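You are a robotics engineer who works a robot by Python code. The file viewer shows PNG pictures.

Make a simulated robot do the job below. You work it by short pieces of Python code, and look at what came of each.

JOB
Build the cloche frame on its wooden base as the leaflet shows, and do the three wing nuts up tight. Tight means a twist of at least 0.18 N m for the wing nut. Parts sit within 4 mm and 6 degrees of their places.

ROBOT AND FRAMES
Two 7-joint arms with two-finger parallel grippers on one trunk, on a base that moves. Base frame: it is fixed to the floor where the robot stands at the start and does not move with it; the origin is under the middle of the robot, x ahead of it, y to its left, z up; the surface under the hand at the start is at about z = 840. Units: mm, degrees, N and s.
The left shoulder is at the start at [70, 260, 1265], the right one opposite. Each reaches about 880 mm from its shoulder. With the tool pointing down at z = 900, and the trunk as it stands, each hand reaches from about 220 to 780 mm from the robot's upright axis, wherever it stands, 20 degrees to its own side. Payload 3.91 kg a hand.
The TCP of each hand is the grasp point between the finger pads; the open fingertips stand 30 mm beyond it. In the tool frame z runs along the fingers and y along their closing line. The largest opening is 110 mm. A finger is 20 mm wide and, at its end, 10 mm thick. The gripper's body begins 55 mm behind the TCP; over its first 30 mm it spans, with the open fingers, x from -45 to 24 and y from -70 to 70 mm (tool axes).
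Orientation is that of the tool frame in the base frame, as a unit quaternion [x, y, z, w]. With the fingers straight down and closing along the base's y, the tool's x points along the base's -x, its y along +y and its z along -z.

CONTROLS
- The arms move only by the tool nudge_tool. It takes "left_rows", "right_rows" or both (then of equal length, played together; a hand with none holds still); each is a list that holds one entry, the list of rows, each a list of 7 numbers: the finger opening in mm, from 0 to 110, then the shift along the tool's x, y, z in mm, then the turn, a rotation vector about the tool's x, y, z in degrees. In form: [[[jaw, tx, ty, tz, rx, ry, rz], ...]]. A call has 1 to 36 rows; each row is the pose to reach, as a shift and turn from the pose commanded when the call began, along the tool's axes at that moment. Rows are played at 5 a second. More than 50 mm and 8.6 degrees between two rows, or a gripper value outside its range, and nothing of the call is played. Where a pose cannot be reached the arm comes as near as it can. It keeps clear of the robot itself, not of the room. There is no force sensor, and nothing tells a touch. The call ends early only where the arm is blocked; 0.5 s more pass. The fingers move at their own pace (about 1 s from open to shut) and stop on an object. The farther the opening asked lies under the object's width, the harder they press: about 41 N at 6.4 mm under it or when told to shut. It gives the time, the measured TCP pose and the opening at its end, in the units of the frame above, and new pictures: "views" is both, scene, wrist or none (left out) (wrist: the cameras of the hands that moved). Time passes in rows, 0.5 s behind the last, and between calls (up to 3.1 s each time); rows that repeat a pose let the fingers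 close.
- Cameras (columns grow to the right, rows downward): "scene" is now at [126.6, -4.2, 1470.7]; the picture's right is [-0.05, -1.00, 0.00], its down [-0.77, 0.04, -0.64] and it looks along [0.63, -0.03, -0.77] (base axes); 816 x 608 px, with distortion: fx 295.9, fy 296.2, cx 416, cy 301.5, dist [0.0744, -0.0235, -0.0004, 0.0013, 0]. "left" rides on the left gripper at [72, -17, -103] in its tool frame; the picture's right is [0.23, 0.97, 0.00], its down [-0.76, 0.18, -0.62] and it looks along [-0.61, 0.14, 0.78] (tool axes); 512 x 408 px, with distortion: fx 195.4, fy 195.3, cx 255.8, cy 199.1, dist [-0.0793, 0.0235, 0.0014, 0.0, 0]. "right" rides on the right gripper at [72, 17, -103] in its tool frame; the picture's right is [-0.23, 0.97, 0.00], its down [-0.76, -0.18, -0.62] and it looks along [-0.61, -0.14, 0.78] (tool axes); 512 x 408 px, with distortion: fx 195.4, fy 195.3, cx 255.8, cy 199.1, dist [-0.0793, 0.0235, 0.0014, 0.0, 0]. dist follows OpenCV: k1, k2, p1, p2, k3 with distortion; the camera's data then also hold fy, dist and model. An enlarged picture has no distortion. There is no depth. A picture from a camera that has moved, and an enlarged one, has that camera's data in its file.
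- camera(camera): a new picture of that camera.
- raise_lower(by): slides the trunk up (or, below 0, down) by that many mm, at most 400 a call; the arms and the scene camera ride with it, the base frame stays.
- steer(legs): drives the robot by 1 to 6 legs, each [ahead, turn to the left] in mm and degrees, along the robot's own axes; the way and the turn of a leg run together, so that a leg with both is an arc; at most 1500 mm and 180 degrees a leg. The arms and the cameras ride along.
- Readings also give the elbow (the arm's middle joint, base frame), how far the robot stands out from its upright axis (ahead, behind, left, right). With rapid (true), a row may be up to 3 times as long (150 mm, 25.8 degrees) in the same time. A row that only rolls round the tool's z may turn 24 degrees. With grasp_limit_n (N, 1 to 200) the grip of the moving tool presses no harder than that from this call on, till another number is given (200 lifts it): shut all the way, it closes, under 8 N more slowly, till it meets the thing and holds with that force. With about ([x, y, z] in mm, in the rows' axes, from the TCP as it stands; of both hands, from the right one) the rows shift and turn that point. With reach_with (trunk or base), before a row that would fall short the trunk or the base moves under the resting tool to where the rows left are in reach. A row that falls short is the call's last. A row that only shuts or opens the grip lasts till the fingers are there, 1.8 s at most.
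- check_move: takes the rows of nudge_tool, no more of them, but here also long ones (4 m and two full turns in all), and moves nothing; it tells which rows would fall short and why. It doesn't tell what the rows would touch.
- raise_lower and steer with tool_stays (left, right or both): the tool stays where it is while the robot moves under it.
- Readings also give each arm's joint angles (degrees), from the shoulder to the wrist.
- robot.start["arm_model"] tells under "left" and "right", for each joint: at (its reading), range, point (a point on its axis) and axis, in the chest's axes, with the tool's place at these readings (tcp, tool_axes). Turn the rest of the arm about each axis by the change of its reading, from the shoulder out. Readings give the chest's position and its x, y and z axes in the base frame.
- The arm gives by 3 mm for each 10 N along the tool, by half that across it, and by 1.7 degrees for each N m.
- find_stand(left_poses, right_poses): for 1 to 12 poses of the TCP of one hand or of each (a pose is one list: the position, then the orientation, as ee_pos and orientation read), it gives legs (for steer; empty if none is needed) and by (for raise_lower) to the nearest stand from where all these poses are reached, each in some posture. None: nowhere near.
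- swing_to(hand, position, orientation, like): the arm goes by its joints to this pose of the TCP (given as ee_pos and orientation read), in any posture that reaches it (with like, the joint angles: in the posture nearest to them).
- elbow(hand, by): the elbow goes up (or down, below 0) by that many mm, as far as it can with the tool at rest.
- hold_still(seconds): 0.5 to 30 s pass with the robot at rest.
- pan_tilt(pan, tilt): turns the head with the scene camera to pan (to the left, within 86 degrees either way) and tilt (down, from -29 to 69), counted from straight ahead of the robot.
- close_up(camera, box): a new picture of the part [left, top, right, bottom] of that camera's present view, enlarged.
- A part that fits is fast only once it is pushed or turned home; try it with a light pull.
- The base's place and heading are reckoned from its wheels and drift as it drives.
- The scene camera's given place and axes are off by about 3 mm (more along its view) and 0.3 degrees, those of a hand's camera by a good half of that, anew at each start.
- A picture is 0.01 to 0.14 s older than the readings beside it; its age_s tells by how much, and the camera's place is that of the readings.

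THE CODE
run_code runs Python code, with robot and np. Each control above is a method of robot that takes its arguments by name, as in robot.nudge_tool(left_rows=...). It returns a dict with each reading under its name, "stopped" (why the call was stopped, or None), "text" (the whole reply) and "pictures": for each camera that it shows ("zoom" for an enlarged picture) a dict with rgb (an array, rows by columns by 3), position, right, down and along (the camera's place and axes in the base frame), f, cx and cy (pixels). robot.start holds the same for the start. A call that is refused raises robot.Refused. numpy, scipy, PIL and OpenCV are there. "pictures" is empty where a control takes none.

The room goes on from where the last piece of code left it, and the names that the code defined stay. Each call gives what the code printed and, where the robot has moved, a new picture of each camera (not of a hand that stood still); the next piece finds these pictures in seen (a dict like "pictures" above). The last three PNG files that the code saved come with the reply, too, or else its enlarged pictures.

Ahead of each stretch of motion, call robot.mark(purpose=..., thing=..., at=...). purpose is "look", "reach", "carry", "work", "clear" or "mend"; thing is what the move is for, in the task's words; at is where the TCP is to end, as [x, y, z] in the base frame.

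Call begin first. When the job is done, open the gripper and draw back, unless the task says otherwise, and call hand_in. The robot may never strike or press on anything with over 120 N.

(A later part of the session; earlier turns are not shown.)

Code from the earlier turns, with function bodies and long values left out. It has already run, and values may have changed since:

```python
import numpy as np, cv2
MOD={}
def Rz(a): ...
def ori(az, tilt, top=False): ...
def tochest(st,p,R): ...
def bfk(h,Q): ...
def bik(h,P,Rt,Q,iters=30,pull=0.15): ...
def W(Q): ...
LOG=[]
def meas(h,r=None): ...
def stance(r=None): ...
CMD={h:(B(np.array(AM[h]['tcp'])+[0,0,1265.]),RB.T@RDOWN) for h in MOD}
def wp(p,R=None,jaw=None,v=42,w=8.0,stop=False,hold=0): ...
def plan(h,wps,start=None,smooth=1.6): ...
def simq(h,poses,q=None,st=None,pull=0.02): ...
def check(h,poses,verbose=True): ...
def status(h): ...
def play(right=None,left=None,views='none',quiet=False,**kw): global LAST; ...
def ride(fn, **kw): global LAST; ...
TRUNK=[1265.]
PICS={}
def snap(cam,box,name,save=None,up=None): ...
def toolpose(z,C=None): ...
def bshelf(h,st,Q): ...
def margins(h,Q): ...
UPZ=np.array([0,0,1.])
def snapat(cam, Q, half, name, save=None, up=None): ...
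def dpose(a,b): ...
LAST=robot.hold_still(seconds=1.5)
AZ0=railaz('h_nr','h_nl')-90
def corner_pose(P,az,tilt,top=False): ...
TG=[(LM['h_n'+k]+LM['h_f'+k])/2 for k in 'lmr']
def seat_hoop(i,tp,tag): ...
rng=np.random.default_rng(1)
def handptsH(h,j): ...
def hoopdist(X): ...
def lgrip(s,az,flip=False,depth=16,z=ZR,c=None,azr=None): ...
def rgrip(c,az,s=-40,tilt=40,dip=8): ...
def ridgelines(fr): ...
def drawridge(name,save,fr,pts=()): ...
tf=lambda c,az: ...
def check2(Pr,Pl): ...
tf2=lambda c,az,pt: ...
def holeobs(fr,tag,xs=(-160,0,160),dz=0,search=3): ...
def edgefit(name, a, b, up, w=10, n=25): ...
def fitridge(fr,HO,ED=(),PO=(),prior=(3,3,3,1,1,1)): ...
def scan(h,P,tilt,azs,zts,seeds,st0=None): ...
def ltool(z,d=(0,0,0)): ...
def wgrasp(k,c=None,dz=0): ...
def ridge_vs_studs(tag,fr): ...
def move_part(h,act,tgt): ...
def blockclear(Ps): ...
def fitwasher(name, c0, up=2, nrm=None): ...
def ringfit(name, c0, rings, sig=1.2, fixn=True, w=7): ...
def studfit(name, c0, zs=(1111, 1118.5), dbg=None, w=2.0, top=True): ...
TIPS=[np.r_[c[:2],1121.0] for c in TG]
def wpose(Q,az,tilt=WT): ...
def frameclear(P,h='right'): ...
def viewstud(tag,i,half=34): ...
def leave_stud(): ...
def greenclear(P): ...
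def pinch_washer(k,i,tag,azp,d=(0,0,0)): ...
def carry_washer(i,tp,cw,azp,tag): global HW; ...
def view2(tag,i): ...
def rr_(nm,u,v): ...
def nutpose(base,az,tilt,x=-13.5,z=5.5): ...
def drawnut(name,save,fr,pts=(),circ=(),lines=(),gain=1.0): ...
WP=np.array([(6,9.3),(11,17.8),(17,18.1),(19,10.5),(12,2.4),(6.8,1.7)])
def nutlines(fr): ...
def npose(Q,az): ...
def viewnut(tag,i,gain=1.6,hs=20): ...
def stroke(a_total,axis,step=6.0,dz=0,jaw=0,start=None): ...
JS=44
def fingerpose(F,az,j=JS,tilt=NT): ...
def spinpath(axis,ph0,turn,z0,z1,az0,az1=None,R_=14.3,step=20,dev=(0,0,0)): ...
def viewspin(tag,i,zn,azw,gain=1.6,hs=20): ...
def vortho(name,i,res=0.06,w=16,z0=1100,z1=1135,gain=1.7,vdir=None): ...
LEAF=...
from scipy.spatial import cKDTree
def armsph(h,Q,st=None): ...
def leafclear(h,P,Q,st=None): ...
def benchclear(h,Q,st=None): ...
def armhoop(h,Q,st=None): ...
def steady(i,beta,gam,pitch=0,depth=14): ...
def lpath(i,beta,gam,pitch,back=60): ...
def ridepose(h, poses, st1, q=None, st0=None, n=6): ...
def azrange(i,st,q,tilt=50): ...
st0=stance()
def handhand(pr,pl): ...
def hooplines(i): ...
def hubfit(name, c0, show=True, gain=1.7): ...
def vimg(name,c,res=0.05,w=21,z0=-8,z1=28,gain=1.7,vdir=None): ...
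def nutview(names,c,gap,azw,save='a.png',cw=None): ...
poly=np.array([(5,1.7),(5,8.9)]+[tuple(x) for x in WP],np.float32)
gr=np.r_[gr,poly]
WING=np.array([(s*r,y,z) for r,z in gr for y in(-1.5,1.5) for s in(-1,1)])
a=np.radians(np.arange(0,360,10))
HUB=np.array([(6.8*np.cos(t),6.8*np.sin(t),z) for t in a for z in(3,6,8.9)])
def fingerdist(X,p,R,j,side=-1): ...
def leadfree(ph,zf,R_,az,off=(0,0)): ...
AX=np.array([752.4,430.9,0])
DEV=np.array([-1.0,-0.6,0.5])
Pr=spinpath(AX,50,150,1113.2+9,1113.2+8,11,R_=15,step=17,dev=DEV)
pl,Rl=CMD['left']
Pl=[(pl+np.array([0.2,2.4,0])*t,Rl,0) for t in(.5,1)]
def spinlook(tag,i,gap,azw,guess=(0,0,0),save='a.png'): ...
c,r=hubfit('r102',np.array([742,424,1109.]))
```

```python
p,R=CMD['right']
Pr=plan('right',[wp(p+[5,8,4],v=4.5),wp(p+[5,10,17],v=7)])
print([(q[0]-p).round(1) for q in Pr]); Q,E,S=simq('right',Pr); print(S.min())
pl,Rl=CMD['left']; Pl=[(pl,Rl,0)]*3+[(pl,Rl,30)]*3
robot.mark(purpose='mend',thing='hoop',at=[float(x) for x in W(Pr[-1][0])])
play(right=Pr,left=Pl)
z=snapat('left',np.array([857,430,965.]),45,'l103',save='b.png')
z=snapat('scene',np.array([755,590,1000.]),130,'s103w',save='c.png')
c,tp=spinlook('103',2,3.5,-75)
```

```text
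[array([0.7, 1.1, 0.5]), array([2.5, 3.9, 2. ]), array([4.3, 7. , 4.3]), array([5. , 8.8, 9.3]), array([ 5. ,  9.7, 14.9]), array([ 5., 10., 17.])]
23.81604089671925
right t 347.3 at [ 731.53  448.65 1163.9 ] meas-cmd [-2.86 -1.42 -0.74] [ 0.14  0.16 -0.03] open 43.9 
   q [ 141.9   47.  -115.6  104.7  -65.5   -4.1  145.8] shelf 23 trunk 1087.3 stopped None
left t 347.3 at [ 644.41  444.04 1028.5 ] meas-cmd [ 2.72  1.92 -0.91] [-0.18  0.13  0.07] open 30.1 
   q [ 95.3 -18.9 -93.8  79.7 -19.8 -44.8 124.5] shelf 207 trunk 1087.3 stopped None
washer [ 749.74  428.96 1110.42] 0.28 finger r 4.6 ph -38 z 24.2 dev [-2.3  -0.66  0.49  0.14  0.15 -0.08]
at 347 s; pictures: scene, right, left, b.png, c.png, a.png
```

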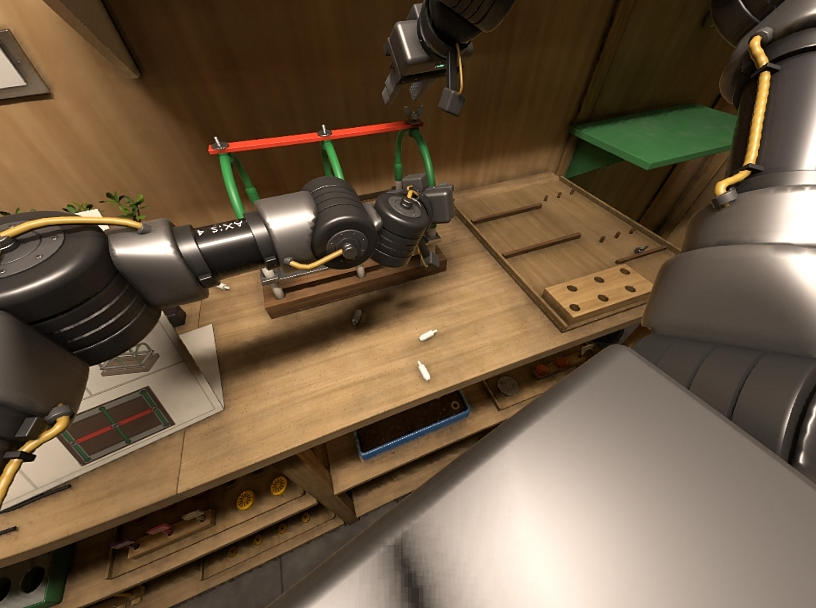

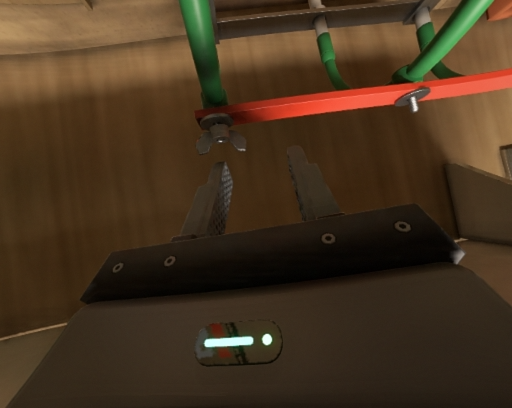

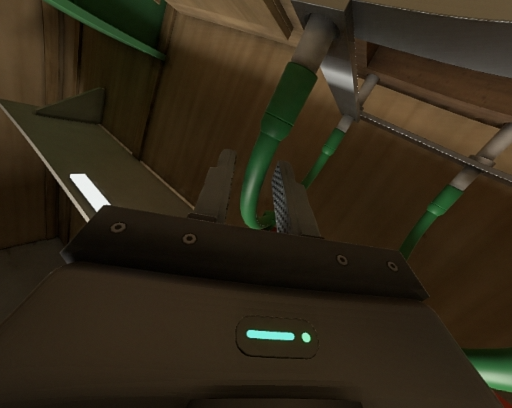

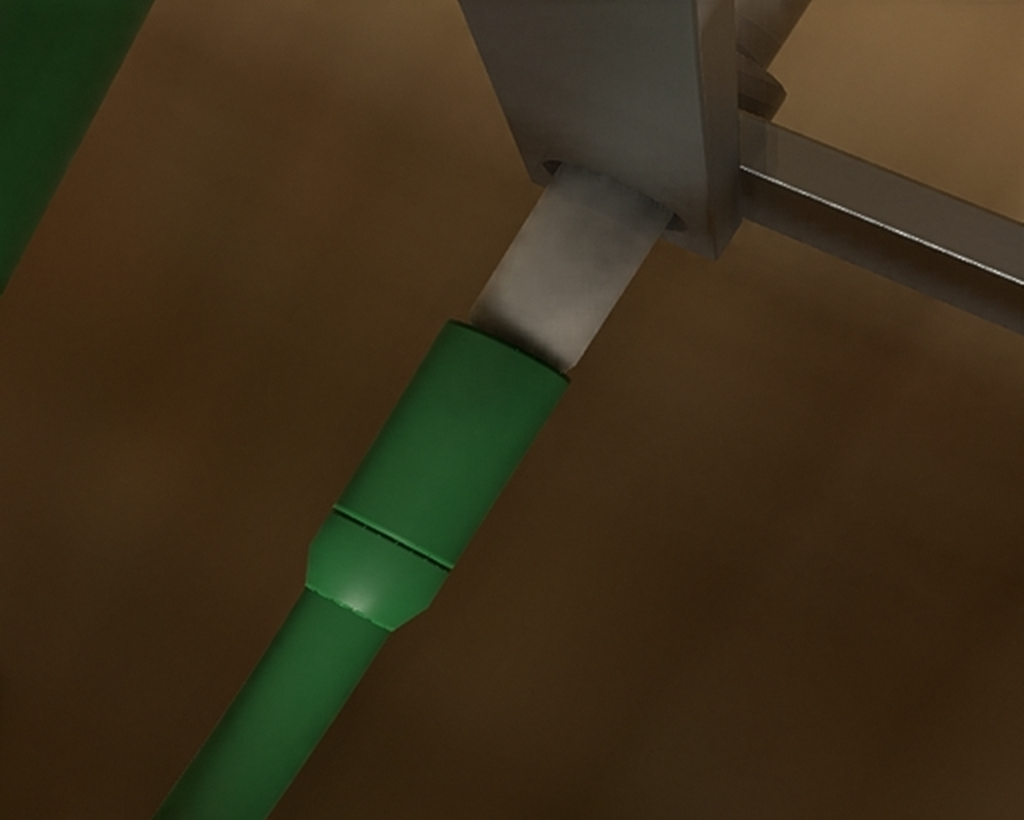

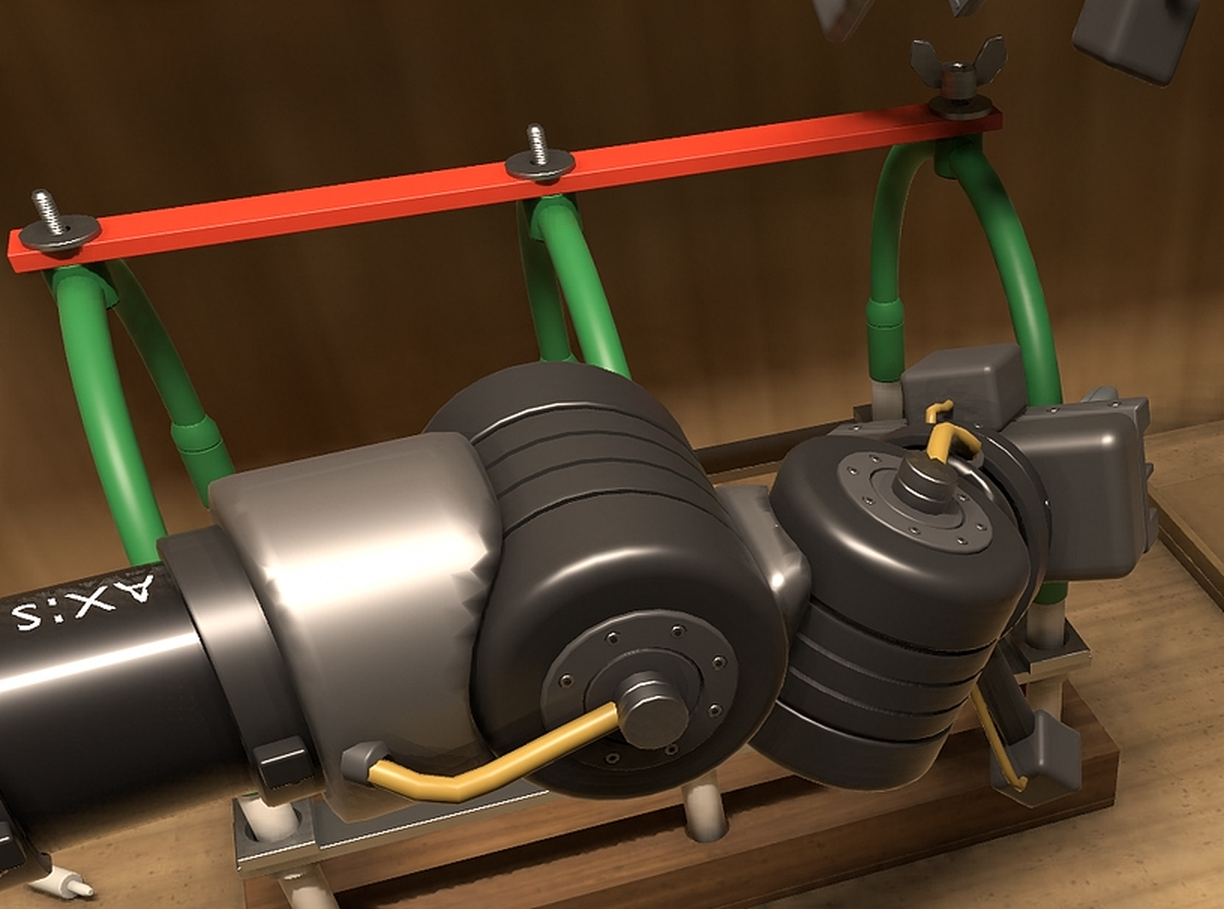

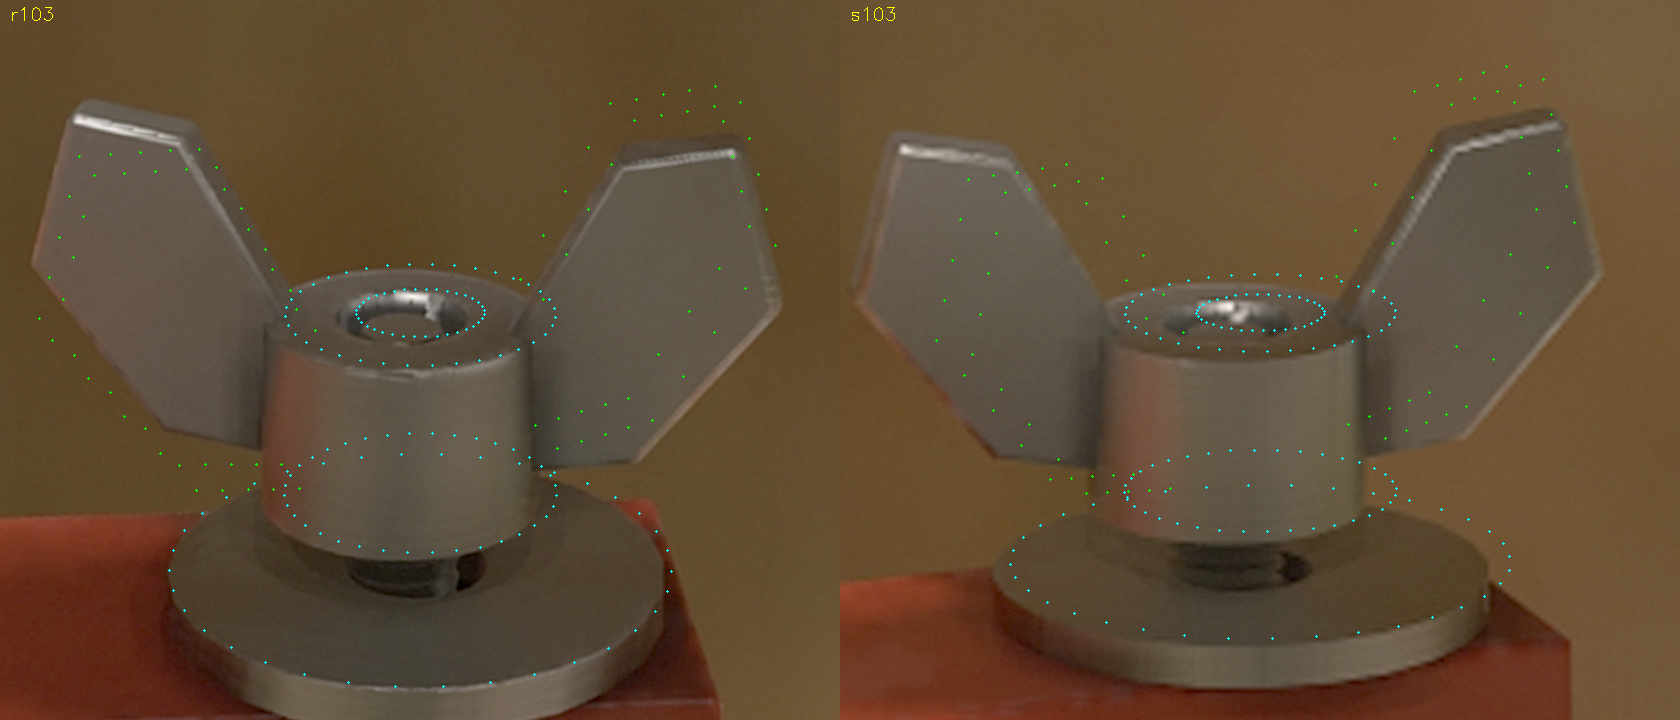

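```python
def npinch(i,a,tilt,top,x=-8,z=3.0,j=10,zb=1109.3):
    return (*corner_pose(np.r_[TIPS[i][:2],zb]+Rz(a)@[x,0,z],a,tilt,top),j)
def bodyclear(P,h='right'):
    out=[]
    for p,R,j in P:
        X=handptsH(h,j); X=X[X[:,2]<=-40]@R.T+p; L_=(X-np.r_[TG[1][:2],1105])@Rz(AZ0); d=np.linalg.norm(np.maximum(np.abs(L_)-[12,175,4.5],0),axis=1)
        out.append(min(hoopdist(X).min(),d.min()))
    return np.array(out)
def sweep(i,tilt,top,st,a0=20,N=120,step=5,h='right',smin=12,mmin=4):
    # all postures at a0, each tracked both ways by the least joint motion
    m=MOD[h]; Q=m['lo']+(m['hi']-m['lo'])*(0.05+0.9*rng.random((N,7))); p,R,j=npinch(i,a0,tilt,top); pc,Rc=tochest(st,p,R)
    Q,e,er=bik(h,np.tile(pc,(N,1)),np.tile(Rc,(N,1,1)),Q,iters=40,pull=0.03); ok=(e<.5)&(er<.3)&(Q[:,3]>15)&(bshelf(h,st,Q)>smin); Q0=Q[ok]
    if not len(Q0): return None
    ext=[]
    for sg in(1,-1):
        Q=Q0.copy(); alive=np.ones(len(Q),bool); last=np.full(len(Q),a0)
        for a in a0+sg*np.arange(step,125,step):
            P=npinch(i,a,tilt,top)
            if bodyclear([P])[0]<6: break
            pc,Rc=tochest(st,P[0],P[1]); Qn,e,er=bik(h,np.tile(pc,(len(Q),1)),np.tile(Rc,(len(Q),1,1)),Q,iters=7,pull=0.02)
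            alive&=(e<1)&(er<.5)&(np.minimum(Qn-m['lo'],m['hi']-Qn).min(1)>mmin)&(bshelf(h,st,Qn)>smin)&(np.abs(Qn-Q).max(1)<4*step)&(Qn[:,3]>12); Q=Qn; last[alive]=a
            if not alive.any(): break
        ext.append(last)
    k=(ext[0]-ext[1]).argmax(); return int(ext[0][k]),int(ext[1][k]),Q0[k].round().astype(int).tolist()
st=stance()
for top in(False,True):
    for tilt in(55,60,66,72,80):
        print(top,tilt,[sweep(i,tilt,top,st) for i in(2,1,0)])
```

```text
False 55 [(50, -5, [137, 59, -112, 110, -58, -7, 132]), (50, 10, [120, 38, -89, 107, -73, -19, 148]), (50, 10, [122, 14, -96, 91, -70, -19, 157])]
False 60 [(60, 0, [-49, 117, 76, 114, -58, -14, 130]), (60, 10, [122, 40, -93, 112, -68, -24, 150]), (50, 15, [117, 16, -88, 95, -75, -30, 157])]
False 66 [(95, 0, [-37, 117, 55, 118, -42, -18, 130]), (65, 15, [137, 37, -121, 117, -47, -29, 155]), (60, 15, [115, 17, -89, 100, -74, -38, 159])]
False 72 [(105, 0, [134, 69, -115, 121, -41, -25, 125]), (60, 15, [111, 44, -84, 120, -67, -41, 148]), (60, 20, [117, 17, -95, 104, -69, -44, 163])]
False 80 [(105, 0, [127, 73, -112, 124, -29, -33, 116]), (45, 15, [122, 45, -106, 124, -45, -51, 144]), (30, -5, [59, 4, -30, 111, -18, -86, 45])]
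True 55 [None, None, None]
True 60 [None, None, None]
True 66 [(95, -5, [-30, 119, 44, 118, -36, -18, -48]), (65, -15, [139, 37, -124, 117, -44, -28, -24]), (60, -15, [137, 10, -123, 103, -47, -26, -7])]
True 72 [(105, -10, [138, 68, -120, 121, -38, -25, -54]), (60, -10, [137, 38, -124, 121, -41, -38, -26]), (60, -10, [137, 9, -126, 107, -45, -35, -4])]
True 80 [(105, -5, [134, 72, -122, 124, -25, -33, -63]), (45, 0, [134, 40, -126, 124, -33, -50, -32]), (45, 0, [135, 8, -128, 110, -46, -47, -1])]
at 347 s; pictures: none, as the robot has not moved
```

```python
import time
t0=time.time()
for db in(100,180,260):
  for dz in(0,-120):
    st=(st0[0]-db*np.cos(np.radians(st0[2])),st0[1]-db*np.sin(np.radians(st0[2])),st0[2],st0[3]+dz)
    for top,tilt in((False,60),(False,70),(True,70)):
        print(db,dz,top,tilt,[sweep(i,tilt,top,st,N=50,step=6) for i in(2,1,0)])
print(time.time()-t0)
```

```text
100 0 False 60 [(62, -16, [132, 50, -121, 93, -40, -6, 124]), (50, -16, [68, -3, -8, 90, 43, -100, -39]), (62, -28, [85, 1, -27, 64, -73, -69, 92])]
100 0 False 70 [(80, -10, [131, 55, -124, 100, -28, -16, 122]), (56, -16, [64, -10, -2, 95, 57, -89, -59]), (62, -34, [71, 0, -23, 81, -41, -76, 60])]
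100 0 True 70 [(80, -16, [124, 57, -112, 99, -34, -18, -61]), (62, -16, [129, 33, -124, 98, -32, -26, -39]), (62, -34, [72, 0, -23, 81, -43, -75, -118])]
100 -120 False 60 [(56, -4, [125, 45, -87, 73, -68, -5, 110]), (56, -28, [82, -6, 6, 80, 3, -103, -11]), (68, -16, [87, -13, -6, 63, -12, -91, 19])]
100 -120 False 70 [(74, -16, [138, 50, -115, 88, -42, -5, 122]), (62, -34, [79, -10, 19, 87, -34, -96, 13]), (62, -22, [85, -7, -11, 70, -42, -81, 51])]
100 -120 True 70 [(74, -28, [142, 48, -124, 89, -37, -3, -55]), (62, -22, [140, 28, -125, 87, -37, -10, -37]), (62, -22, [84, -7, -11, 70, -40, -82, -131])]
180 0 False 60 [(56, -58, [76, 1, 33, 72, -31, -91, -6]), (62, -34, [74, -9, 8, 69, 19, -83, -30]), (50, -4, [83, -8, -16, 47, -21, -68, 32])]
180 0 False 70 [(62, -52, [73, -7, 38, 81, -4, -85, -37]), (62, -40, [67, -8, 12, 78, -8, -75, -8]), (56, -10, [92, 7, -59, 54, -40, -44, 87])]
180 0 True 70 [(62, -52, [99, 48, -75, 77, -44, -18, -82]), (56, -40, [85, 25, -45, 72, -52, -43, -94]), (62, -10, [101, 8, -79, 54, -41, -33, -74])]
180 -120 False 60 [(44, -46, [91, 6, 26, 56, -31, -92, 0]), (50, -22, [91, -7, 8, 54, 18, -85, -26]), (32, 20, [106, -16, 3, 16, 9, -62, -3])]
180 -120 False 70 [(50, -52, [85, 2, 32, 68, -29, -87, -6]), (56, -34, [83, -4, 10, 66, -16, -79, 4]), (50, 2, [90, -15, -4, 45, 8, -65, -1])]
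180 -120 True 70 [(56, -34, [134, 38, -127, 68, -29, 6, -57]), (44, -34, [85, 2, 4, 62, -42, -74, -148]), (44, -4, [92, -9, -14, 44, -15, -64, -153])]
260 0 False 60 [(32, -22, [87, 2, 30, 42, 13, -71, -45]), (32, -4, [88, -3, 9, 33, -4, -61, -8]), None]
260 0 False 70 [(38, -34, [78, 6, 26, 52, -25, -64, -8]), (32, -16, [92, 15, -49, 40, -38, -30, 67]), None]
260 0 True 70 [(38, -28, [90, -7, 54, 50, 31, -61, 99]), (32, -16, [82, 8, -16, 43, -30, -47, -145]), None]
260 -120 False 60 [None, None, None]
260 -120 False 70 [(26, -22, [95, 10, 20, 34, -20, -64, -8]), (20, 2, [103, 2, -7, 17, -22, -46, 18]), None]
260 -120 True 70 [(26, -16, [95, 5, 28, 37, -2, -67, 151]), (26, 8, [100, -6, 21, 25, 10, -54, 154]), None]
14.0762300491333
at 347 s; pictures: none, as the robot has not moved
```

```python
def jac(h,Q):
    p,R,pts,axs=bfk(h,Q); return np.concatenate([np.cross(axs,p[:,None]-pts)/200,axs],2).transpose(0,2,1),pts
def swivel(h,st,p,R,q,sg=-1,step=6,n=60):
    m=MOD[h]; pc,Rc=tochest(st,p,R); out=[np.array(q,float)]; prev=None
    for k in range(n):
        J,pts=jac(h,out[-1][None]); v=np.linalg.svd(J[0])[2][-1]
        if prev is None: v=v*np.sign(sg*(bfk(h,(out[-1]+v)[None])[2][0,3,2]-pts[0,3,2]))
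        else: v=v*np.sign(v@prev)
        prev=v; qn,e,er=bik(h,pc[None],Rc[None],(out[-1]+v*step)[None],iters=5,pull=0)
        if e[0]>.5 or np.minimum(qn[0]-m['lo'],m['hi']-qn[0]).min()<2: break
        out.append(qn[0])
    return np.array(out)
def ranges(i,tilt,st,Q0,a0=20,step=5,h='right',smin=12,mmin=4,top=False,pull=0.02):
    m=MOD[h]; ext=[]
    for sg in(1,-1):
        Q=Q0.copy(); alive=np.ones(len(Q),bool); last=np.full(len(Q),a0)
        for a in a0+sg*np.arange(step,125,step):
            P=npinch(i,a,tilt,top,x=2.5)
            if bodyclear([P])[0]<6: break
            pc,Rc=tochest(st,P[0],P[1]); Qn,e,er=bik(h,np.tile(pc,(len(Q),1)),np.tile(Rc,(len(Q),1,1)),Q,iters=7,pull=pull)
            alive&=(e<1)&(er<.5)&(np.minimum(Qn-m['lo'],m['hi']-Qn).min(1)>mmin)&(bshelf(h,st,Qn)>smin)&(np.abs(Qn-Q).max(1)<4*step)&(Qn[:,3]>12); Q=Qn; last[alive]=a
            if not alive.any(): break
        ext.append(last)
    return np.array(ext).T
def backst(db,dh=0,dz=0): return (st0[0]-db*np.cos(np.radians(st0[2]+dh/2)),st0[1]-db*np.sin(np.radians(st0[2]+dh/2)),st0[2]+dh,st0[3]+dz)
cur=[(*CMD['right'],44)]
for db,dh in((0,0),(120,0),(160,0),(160,10)):
    st=backst(db,dh); qr=ridepose('right',cur,st)
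    for i in(2,1,0):
        P=npinch(i,20,66,False,x=2.5); Q,E,S=simq('right',plan('right',[wp(P[0],P[1])]),qr,st); SW=swivel('right',st,P[0],P[1],Q[-1])[::4]
        ez=bfk('right',SW)[2][:,3,2]+st[3]; rg=ranges(i,66,st,SW)
        print(db,dh,i,'E%.0f'%E.max(),Q[-1].round().astype(int),' '.join('%d:(%d,%d)'%(z,a,b) for z,(a,b) in zip(ez,rg)))
```

```text
0 0 2 E0 [ 132   65 -109  116  -49  -19  128] 1204:(75,0) 1174:(70,0) 1145:(70,10) 1116:(70,15)
0 0 1 E0 [ 128   40 -107  114  -55  -30  151] 1268:(65,15) 1223:(65,10) 1178:(65,20)
0 0 0 E0 [ 123   15 -102   99  -63  -32  161] 1283:(60,15) 1233:(60,15)
120 0 2 E0 [ 122   52 -111   90  -37  -12  118] 1215:(75,-20) 1179:(75,-15) 1144:(75,-10) 1110:(60,-5) 1076:(60,0) 1047:(45,10)
120 0 1 E0 [ 119   32 -108   86  -42  -21  131] 1243:(65,-15) 1199:(65,-10) 1156:(65,0) 1114:(65,5) 1075:(65,5) 1041:(60,-55) 1016:(20,-55) 998:(20,-55) 983:(30,-55) 969:(65,-55) 959:(65,-55) 954:(35,-55) 954:(35,-55) 960:(65,-55) 972:(65,-50) 990:(65,5)
120 0 0 E0 [ 116   10 -105   68  -46  -23  137] 1243:(65,-10) 1204:(65,-15) 1163:(65,-20) 1123:(65,-20) 1083:(65,-25) 1047:(60,-25) 1019:(65,-25) 999:(65,-25) 988:(65,-25) 985:(30,-20) 990:(25,-15)
160 0 2 E0 [ 119   46 -111   79  -34   -8  115] 1215:(65,-30) 1180:(65,-25) 1146:(65,-20) 1113:(55,-20) 1082:(50,-55) 1054:(50,-55) 1034:(40,-55) 1021:(20,-55) 1015:(20,-55) 1011:(55,-55) 1005:(65,-55) 999:(65,-55) 996:(65,-55) 997:(65,-55) 1004:(65,-55) 1016:(65,-20)
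160 0 1 E0 [ 117   28 -109   75  -38  -16  126] 1234:(65,-30) 1195:(65,-30) 1155:(65,-35) 1116:(60,-40) 1080:(55,-45) 1048:(55,-45) 1020:(55,-45) 999:(55,-45) 985:(65,-45) 977:(65,-45) 976:(65,-45) 981:(65,-40) 994:(65,-35) 1014:(65,-25) 1043:(20,20)
160 0 0 E0 [ 113    5 -106   53  -42  -16  130] 1227:(65,-5) 1197:(65,-5) 1165:(65,-10) 1132:(55,-15) 1098:(50,-15) 1066:(50,-15) 1041:(55,-15) 1024:(60,-15) 1017:(60,-10) 1020:(30,0)
160 10 2 E0 [ 127   62 -113   90  -41  -13  115] 1200:(75,-15) 1169:(75,-10) 1140:(75,-5) 1111:(60,-5) 1081:(60,5) 1052:(50,10)
160 10 1 E0 [ 122   42 -111   87  -44  -23  130] 1234:(65,-10) 1194:(65,-5) 1154:(65,0) 1115:(65,5) 1078:(65,10) 1045:(60,15) 1020:(20,20) 1003:(20,-55) 988:(25,-55) 974:(65,-55) 962:(65,-55) 954:(65,-55) 951:(65,-55) 954:(65,-55) 963:(65,-55) 978:(65,-5)
160 10 0 E0 [ 116   20 -107   69  -47  -24  136] 1240:(65,-15) 1201:(65,-15) 1162:(65,-20) 1122:(65,-25) 1083:(65,-30) 1048:(65,-30) 1019:(65,-30) 998:(65,-30) 986:(65,-30) 982:(65,-30) 985:(65,-25) 995:(65,-20) 1013:(65,-10)
at 347 s; pictures: none, as the robot has not moved
```

```python
seenst=[]
for cmd,r in LOG:
    s=tuple(np.round(stance(r)[:3]))
    if not seenst or np.abs(np.array(s)-seenst[-1][0]).max()>5: seenst.append((np.array(s),r['t']))
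print(seenst); print(TRUNK)
print([(k,v['t']) for k,v in PICS.items() if v['t']<12])
pl,Rl=CMD['left']
PLB=plan('left',[wp(pl-Rl[:,2]*52,Rl,30,v=30),wp(pl-Rl[:,2]*52+[-30,75,16],Rl,30,v=46),wp([532,860,1110],ori(-46,80),30,v=46),wp([505,960,1116],ori(-44,80),30,v=46)])
for pull in(0,.1):
    Q,E,S=simq('left',PLB,pull=pull); print(len(PLB),E.max(),margins('left',Q).round(),leafclear('left',PLB,Q).round(),frameclear(PLB,'left'))
check('left',PLB)
```

```text
[(array([ 0.,  1., 21.]), 6.7), (array([ 67., 686.,  10.]), 22.9)]
[1265.0]
[('s_posts', 0.0), ('s_rails', 0.0), ('s_hoops', 0.0), ('r_hoops', 0.0), ('r_posts', 0.0), ('l_rails', 0.0), ('s_base', 0.0), ('l_base', 0.0), ('s_near', 0.0), ('s_shelf', 0.0), ('s_floor', 0.0), ('s_left', 0.0), ('p_base', 2.0), ('l_shelf', 6.7), ('r_fing', 6.7), ('r_tray2', 6.7), ('l_tray2', 6.7)]
15 4.094008312800017e-12 [73.  5. 54.  6. 42. 58. 34.] [79. 76. 71. 66. 65. 69. 76. 87. 61. 51. 54. 45. 51. 56. 58.] [5, 15, 44, 62, 50, 56, 84, 90, 81, 93, 118, 153, 189, 220, 232]
15 1.1715191570445801e-09 [77.  5. 56.  6. 30. 56. 41.] [71. 61. 51. 40. 34. 34. 41. 52. 61. 51. 54. 45. 51. 56. 58.] [5, 15, 44, 62, 50, 56, 84, 90, 81, 93, 118, 153, 189, 220, 232]
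left 15 rows | every row is in reach | sim err 0.0 shelf min 204 at 10 q [ 86.  70. -63. 137. -30.  -7. 107.]
at 347 s; pictures: scene
```

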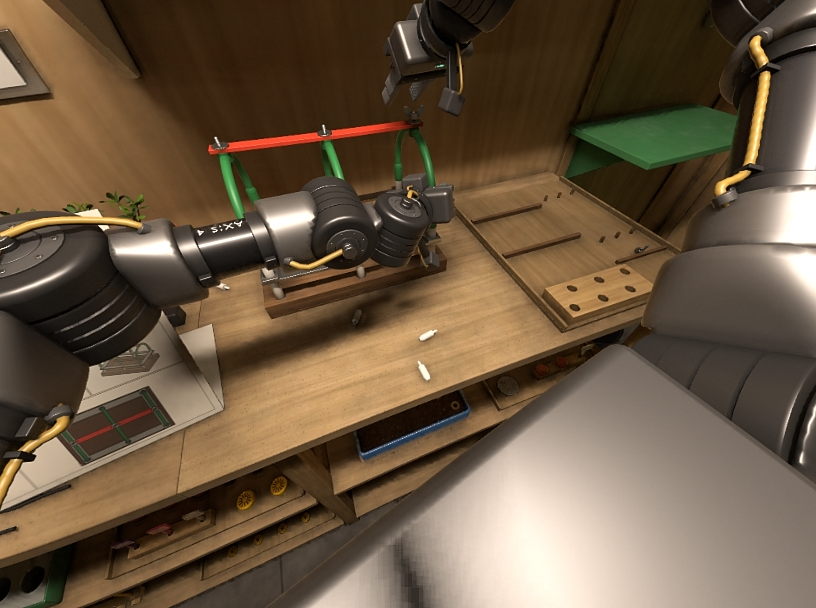

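```python
robot.mark(purpose='clear',thing='hoop',at=[float(x) for x in W(PLB[-1][0])])
play(left=PLB)
m0=meas('right'); print(dpose(m0,CMD['right']).round(2))
robot.mark(purpose='reach',thing='wing nut',at=[float(x) for x in W(m0[0])])
keep=CMD['right']; r=ride(robot.steer,legs=[[-155,0]],tool_stays='right'); CMD['right']=keep
print(r['text']); print(stance()); status('right'); status('left')
c,tp=spinlook('104',2,3.5,-98)
```

```text
left t 350.8 at [ 507.62  960.54 1116.2 ] meas-cmd [2.62 0.54 0.2 ] [ 0.01 -0.06 -0.16] open 30.1 
   q [ 91.3  71.  -70.6 136.8 -26.4  -6.7 106.7] shelf 224 trunk 1087.6 stopped None
[-2.85 -1.74 -1.14  0.14  0.16 -0.03]
t: 355.1
left_ee_pos: [673.2, 739.5, 1114.8]
left_orientation: [0.415, 0.643, -0.348, 0.541]
left_opening: 30.1
left_joint angles: [91.5, 71.0, -70.5, 136.7, -26.6, -6.6, 106.9]
left_elbow: [500.6, 1195.7, 1101.2]
right_ee_pos: [849.6, 150.8, 1163.7]
right_orientation: [0.082, 0.903, -0.037, 0.42]
right_opening: 43.9
right_joint angles: [127.9, 30.0, -118.8, 63.3, -53.6, 6.0, 127.3]
right_elbow: [419.9, 158.5, 1286.9]
trunk travel left (down, up): [-596.0, 344.0]
robot x, y, heading: [161.7, 640.6, -11.5]
stands out: [800.0, 284.0, 679.0, 507.0]
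chest position: [163.9, 644.4, 1086.6]
chest axes: [[0.9801, -0.1983, -0.0003], [0.1983, 0.9801, -0.0001], [0.0003, 0.0001, 1.0]]
head pan, tilt: [-32.9, 48.0]
(np.float64(-82.52655160729368), np.float64(659.775672694749), np.float64(9.961964678628673), np.float64(1086.6))
right t 355.1 at [ 736.   450.4 1163.7] meas-cmd [ 1.61  0.33 -0.94] [0.09 0.14 0.08] open 43.9 
   q [ 127.9   30.  -118.8   63.3  -53.6    6.   127.3] shelf 23 trunk 1086.6 stopped None
left t 355.1 at [ 356.96  934.15 1114.8 ] meas-cmd [ 3.51  5.49 -1.2 ] [-0.01 -0.13 -0.11] open 30.1 
   q [ 91.5  71.  -70.5 136.7 -26.6  -6.6 106.9] shelf 356 trunk 1086.6 stopped None
washer [ 754.7   427.63 1109.32] 0.29 finger r 2.8 ph -10 z 25.0 dev [1.71 0.28 0.25 0.15 0.09 0.02]
at 355 s; pictures: scene, left, a.png
```

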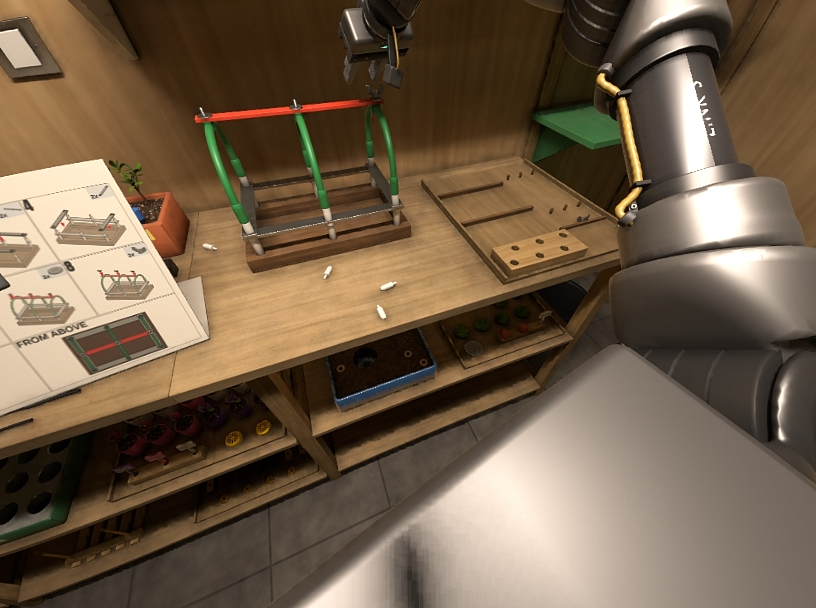

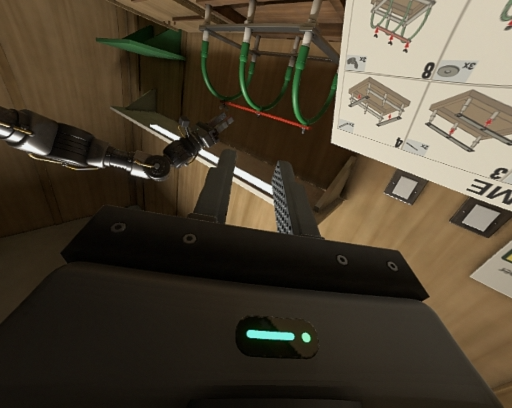

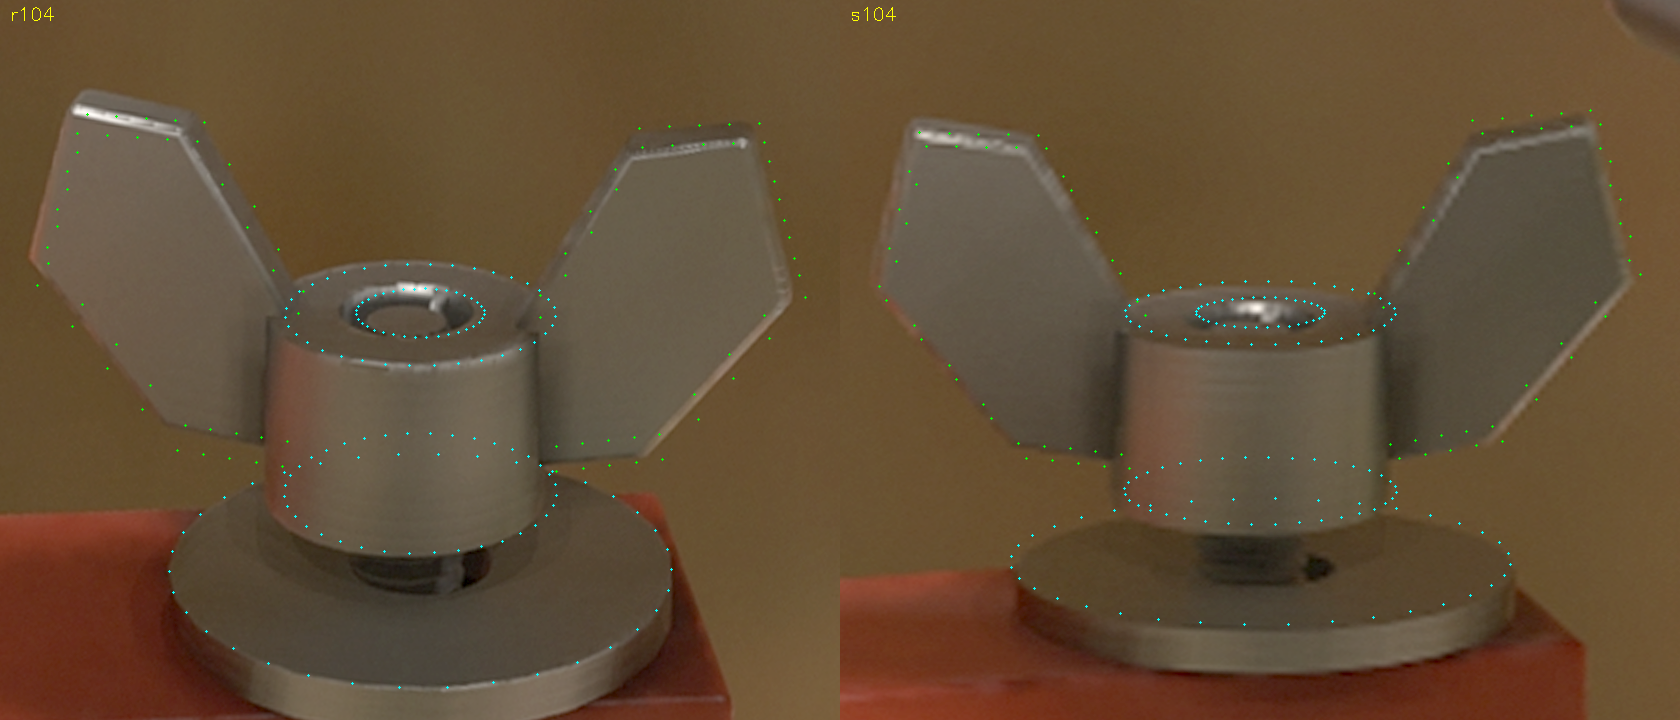

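```python
DRIFT=np.array([2.1,-2.2,0]); TIPS0=[t.copy() for t in TIPS]; TG0=[t.copy() for t in TG]
TIPS=[t+DRIFT for t in TIPS0]; TG=[t+DRIFT for t in TG0]; TIPS[2][:2]=[754.7,428.3]; LEAF=LEAF+DRIFT; KLEAF=cKDTree(LEAF)
z=snap('left',[100,80,370,250],'l104',save='a.png',up=2)
st=stance()
for tilt in(60,63,66,70):
    P=npinch(2,20,tilt,False,x=4); Q,E,S=simq('right',plan('right',[wp(P[0],P[1])])); print(tilt,Q[-1].round(),[ranges(2,tilt,st,Q[-1:],step=3,pull=pl_)[0] for pl_ in(0,.02,.1)])
    A=np.r_[np.arange(20,66,7),np.arange(62,-30,-7.5)]; PP=[npinch(2,a,tilt,False,x=4,z=3) for a in A]; Q,E,S=simq('right',PP,Q[-1]); print('   S',S.round()[6:],'body',bodyclear(PP).round()[6:],margins('right',Q).round())
```

```text
60 [ 123.   43. -115.   75.  -39.   -1.  117.] [array([ 59, -34]), array([ 59, -31]), array([ 59, -25])]
   S [10. 10. 18. 29. 42. 54. 64. 65. 66. 69. 69. 66. 64. 63.] body [54. 54. 54. 54. 54. 54. 55. 56. 55. 55. 55. 54. 51. 45.] [47. 43. 27. 30.  4. 51. 16.]
63 [ 122.   45. -114.   78.  -36.   -4.  117.] [array([ 68, -31]), array([ 68, -28]), array([ 68, -25])]
   S [20. 20. 28. 39. 52. 64. 70. 70. 73. 76. 76. 72. 70. 70.] body [53. 53. 53. 53. 53. 53. 54. 54. 53. 53. 53. 53. 50. 43.] [48. 44. 30. 34.  4. 54. 14.]
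66 [ 122.   47. -114.   81.  -33.   -7.  117.] [array([ 68, -31]), array([ 68, -28]), array([ 68, -22])]
   S [30. 30. 38. 50. 62. 74. 75. 77. 80. 84. 83. 79. 77. 75.] body [53. 53. 52. 52. 52. 53. 52. 51. 50. 50. 50. 50. 49. 42.] [49. 45. 32. 37.  4. 57. 13.]
70 [ 120.   49. -113.   84.  -28.  -11.  115.] [array([ 68, -28]), array([ 68, -25]), array([ 68, -22])]
   S [44. 44. 53. 64. 76. 83. 84. 86. 90. 94. 93. 89. 86. 79.] body [52. 52. 51. 51. 51. 50. 48. 48. 47. 47. 47. 47. 47. 39.] [50. 46. 34. 41.  3. 59. 11.]
at 355 s; pictures: a.png
```

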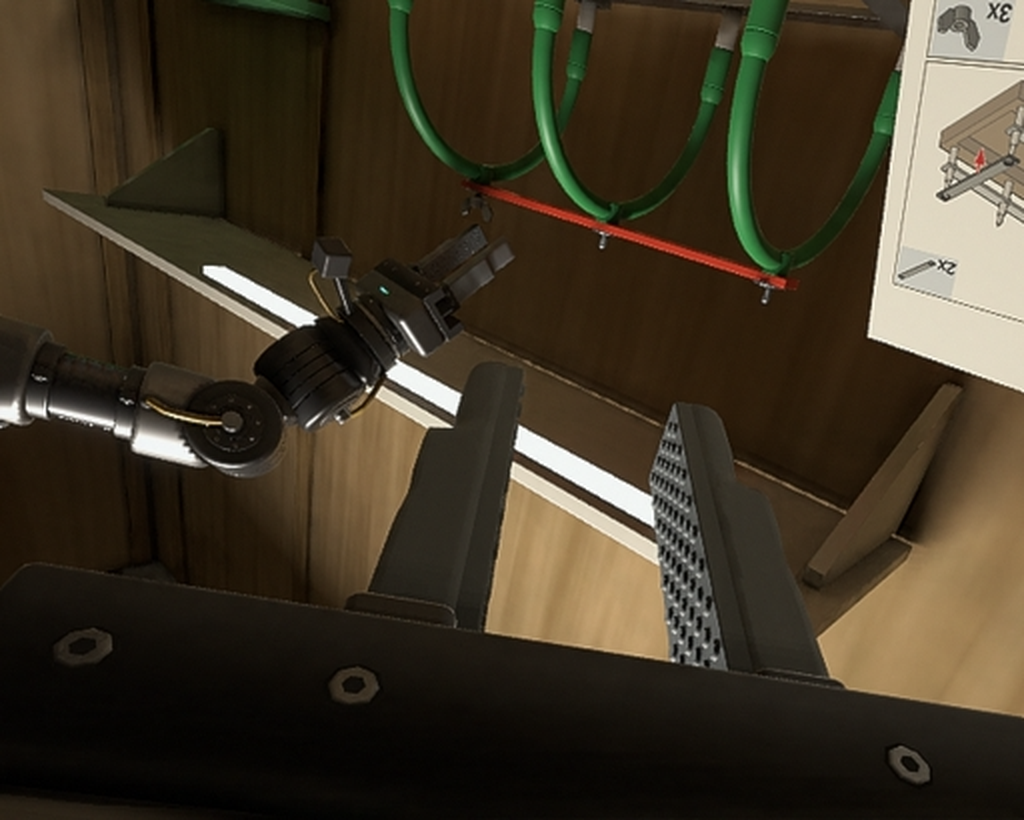

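```python
TT=70; DEV=np.array([0.5,-0.3,0.3])
def gp_(i,a,gap,j,x=4,z=3.2,tilt=TT,dev=None):
    p,R,j=npinch(i,a,tilt,False,x=x,z=z,j=j,zb=1109.3+gap); return p-(DEV if dev is None else dev),R,j
def nutdist(P,i,gap,w):
    X=np.r_[WING,HUB]@Rz(w).T+np.r_[TIPS[i][:2],1109.3+gap]
    return np.array([min(fingerdist(X,p+DEV,R,j,s).min() for s in(-1,1)) for p,R,j in P])
a1=gp_(2,40,3.5,38,x=0,z=25,tilt=63); a2=gp_(2,62,3.5,34,x=2,z=15); a3=gp_(2,65,3.5,26)
P=plan('right',[wp(*a1,v=20),wp(*a2,v=14),wp(*a3,v=7)])
Q,E,S=simq('right',P); print(len(P),E.max(),S.round(),nutdist(P,2,3.5,78).round(1),margins('right',Q).round())
check('right',P)
```

```text
10 1.826258977297812e-11 [26. 30. 36. 41. 38. 31. 29. 32. 37. 39.] [ 8.9 10.2 10.7 12.1 12.4 11.3 10.1  7.7  6.2  6.2] [42. 55. 29. 34. 32. 52. 47.]
right 10 rows | every row is in reach | sim err 0.0 shelf min 26 at 0 q [ 109.   39. -112.   36.  -20.   63.   86.]
at 355 s; pictures: scene
```

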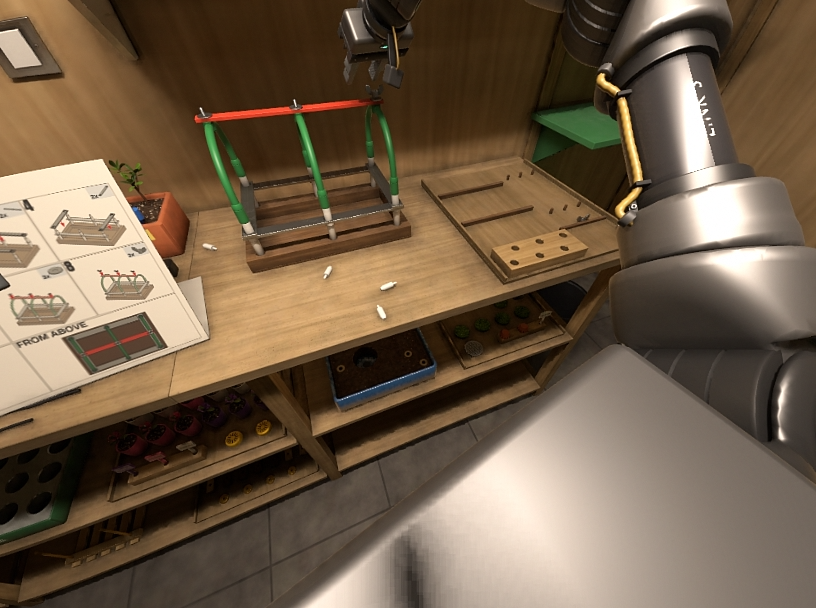

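```python
robot.mark(purpose='reach',thing='wing nut',at=[float(x) for x in W(P[-1][0])])
play(right=P)
def nutlook(tag,i,gap,azw,save='a.png',fit=True,guess=(0,0,0)):
    c0=np.r_[TIPS[i][:2],1109.3]+guess
    z=snapat('right',c0+UPZ*10,40,'r'+tag); tp=toolpose(z); snapat('scene',c0+UPZ*10,18,'s'+tag)
    c=c0
    if fit: c,r=hubfit('r'+tag,c0); print('washer',c.round(2),round(r,2))
    a=np.degrees(np.arctan2(tp[1][1,2],tp[1][0,2])); d=Rz(a).T@(tp[0]+tp[1]@[10,0,30]-c)
    print('hand az %.1f apex x %.1f y %.1f z %.1f'%(a,d[0],d[1],d[2]-gap),'dev',dpose(tp,CMD['right']).round(2))
    nutview(['r'+tag,'s'+tag],c,gap,azw,save); return c,tp
c,tp=nutlook('105',2,3.5,78)
snap('left',[130,100,290,200],'l105',save='b.png',up=2);
```

```text
right t 357.8 at [ 746.03  410.83 1135.1 ] meas-cmd [ 0.61  1.06 -0.26] [-0.14  0.11  0.24] open 26.3 
   q [ 109.4   38.3 -112.4   35.5  -18.3   63.2   87.7] shelf 38 trunk 1086.6 stopped None
washer [ 757.09  436.24 1110.48] 0.31
hand az 65.1 apex x -2.7 y -0.7 z 1.5 dev [ 0.79  1.25 -0.16 -0.1   0.15  0.1 ]
at 358 s; pictures: scene, right, a.png, b.png
```

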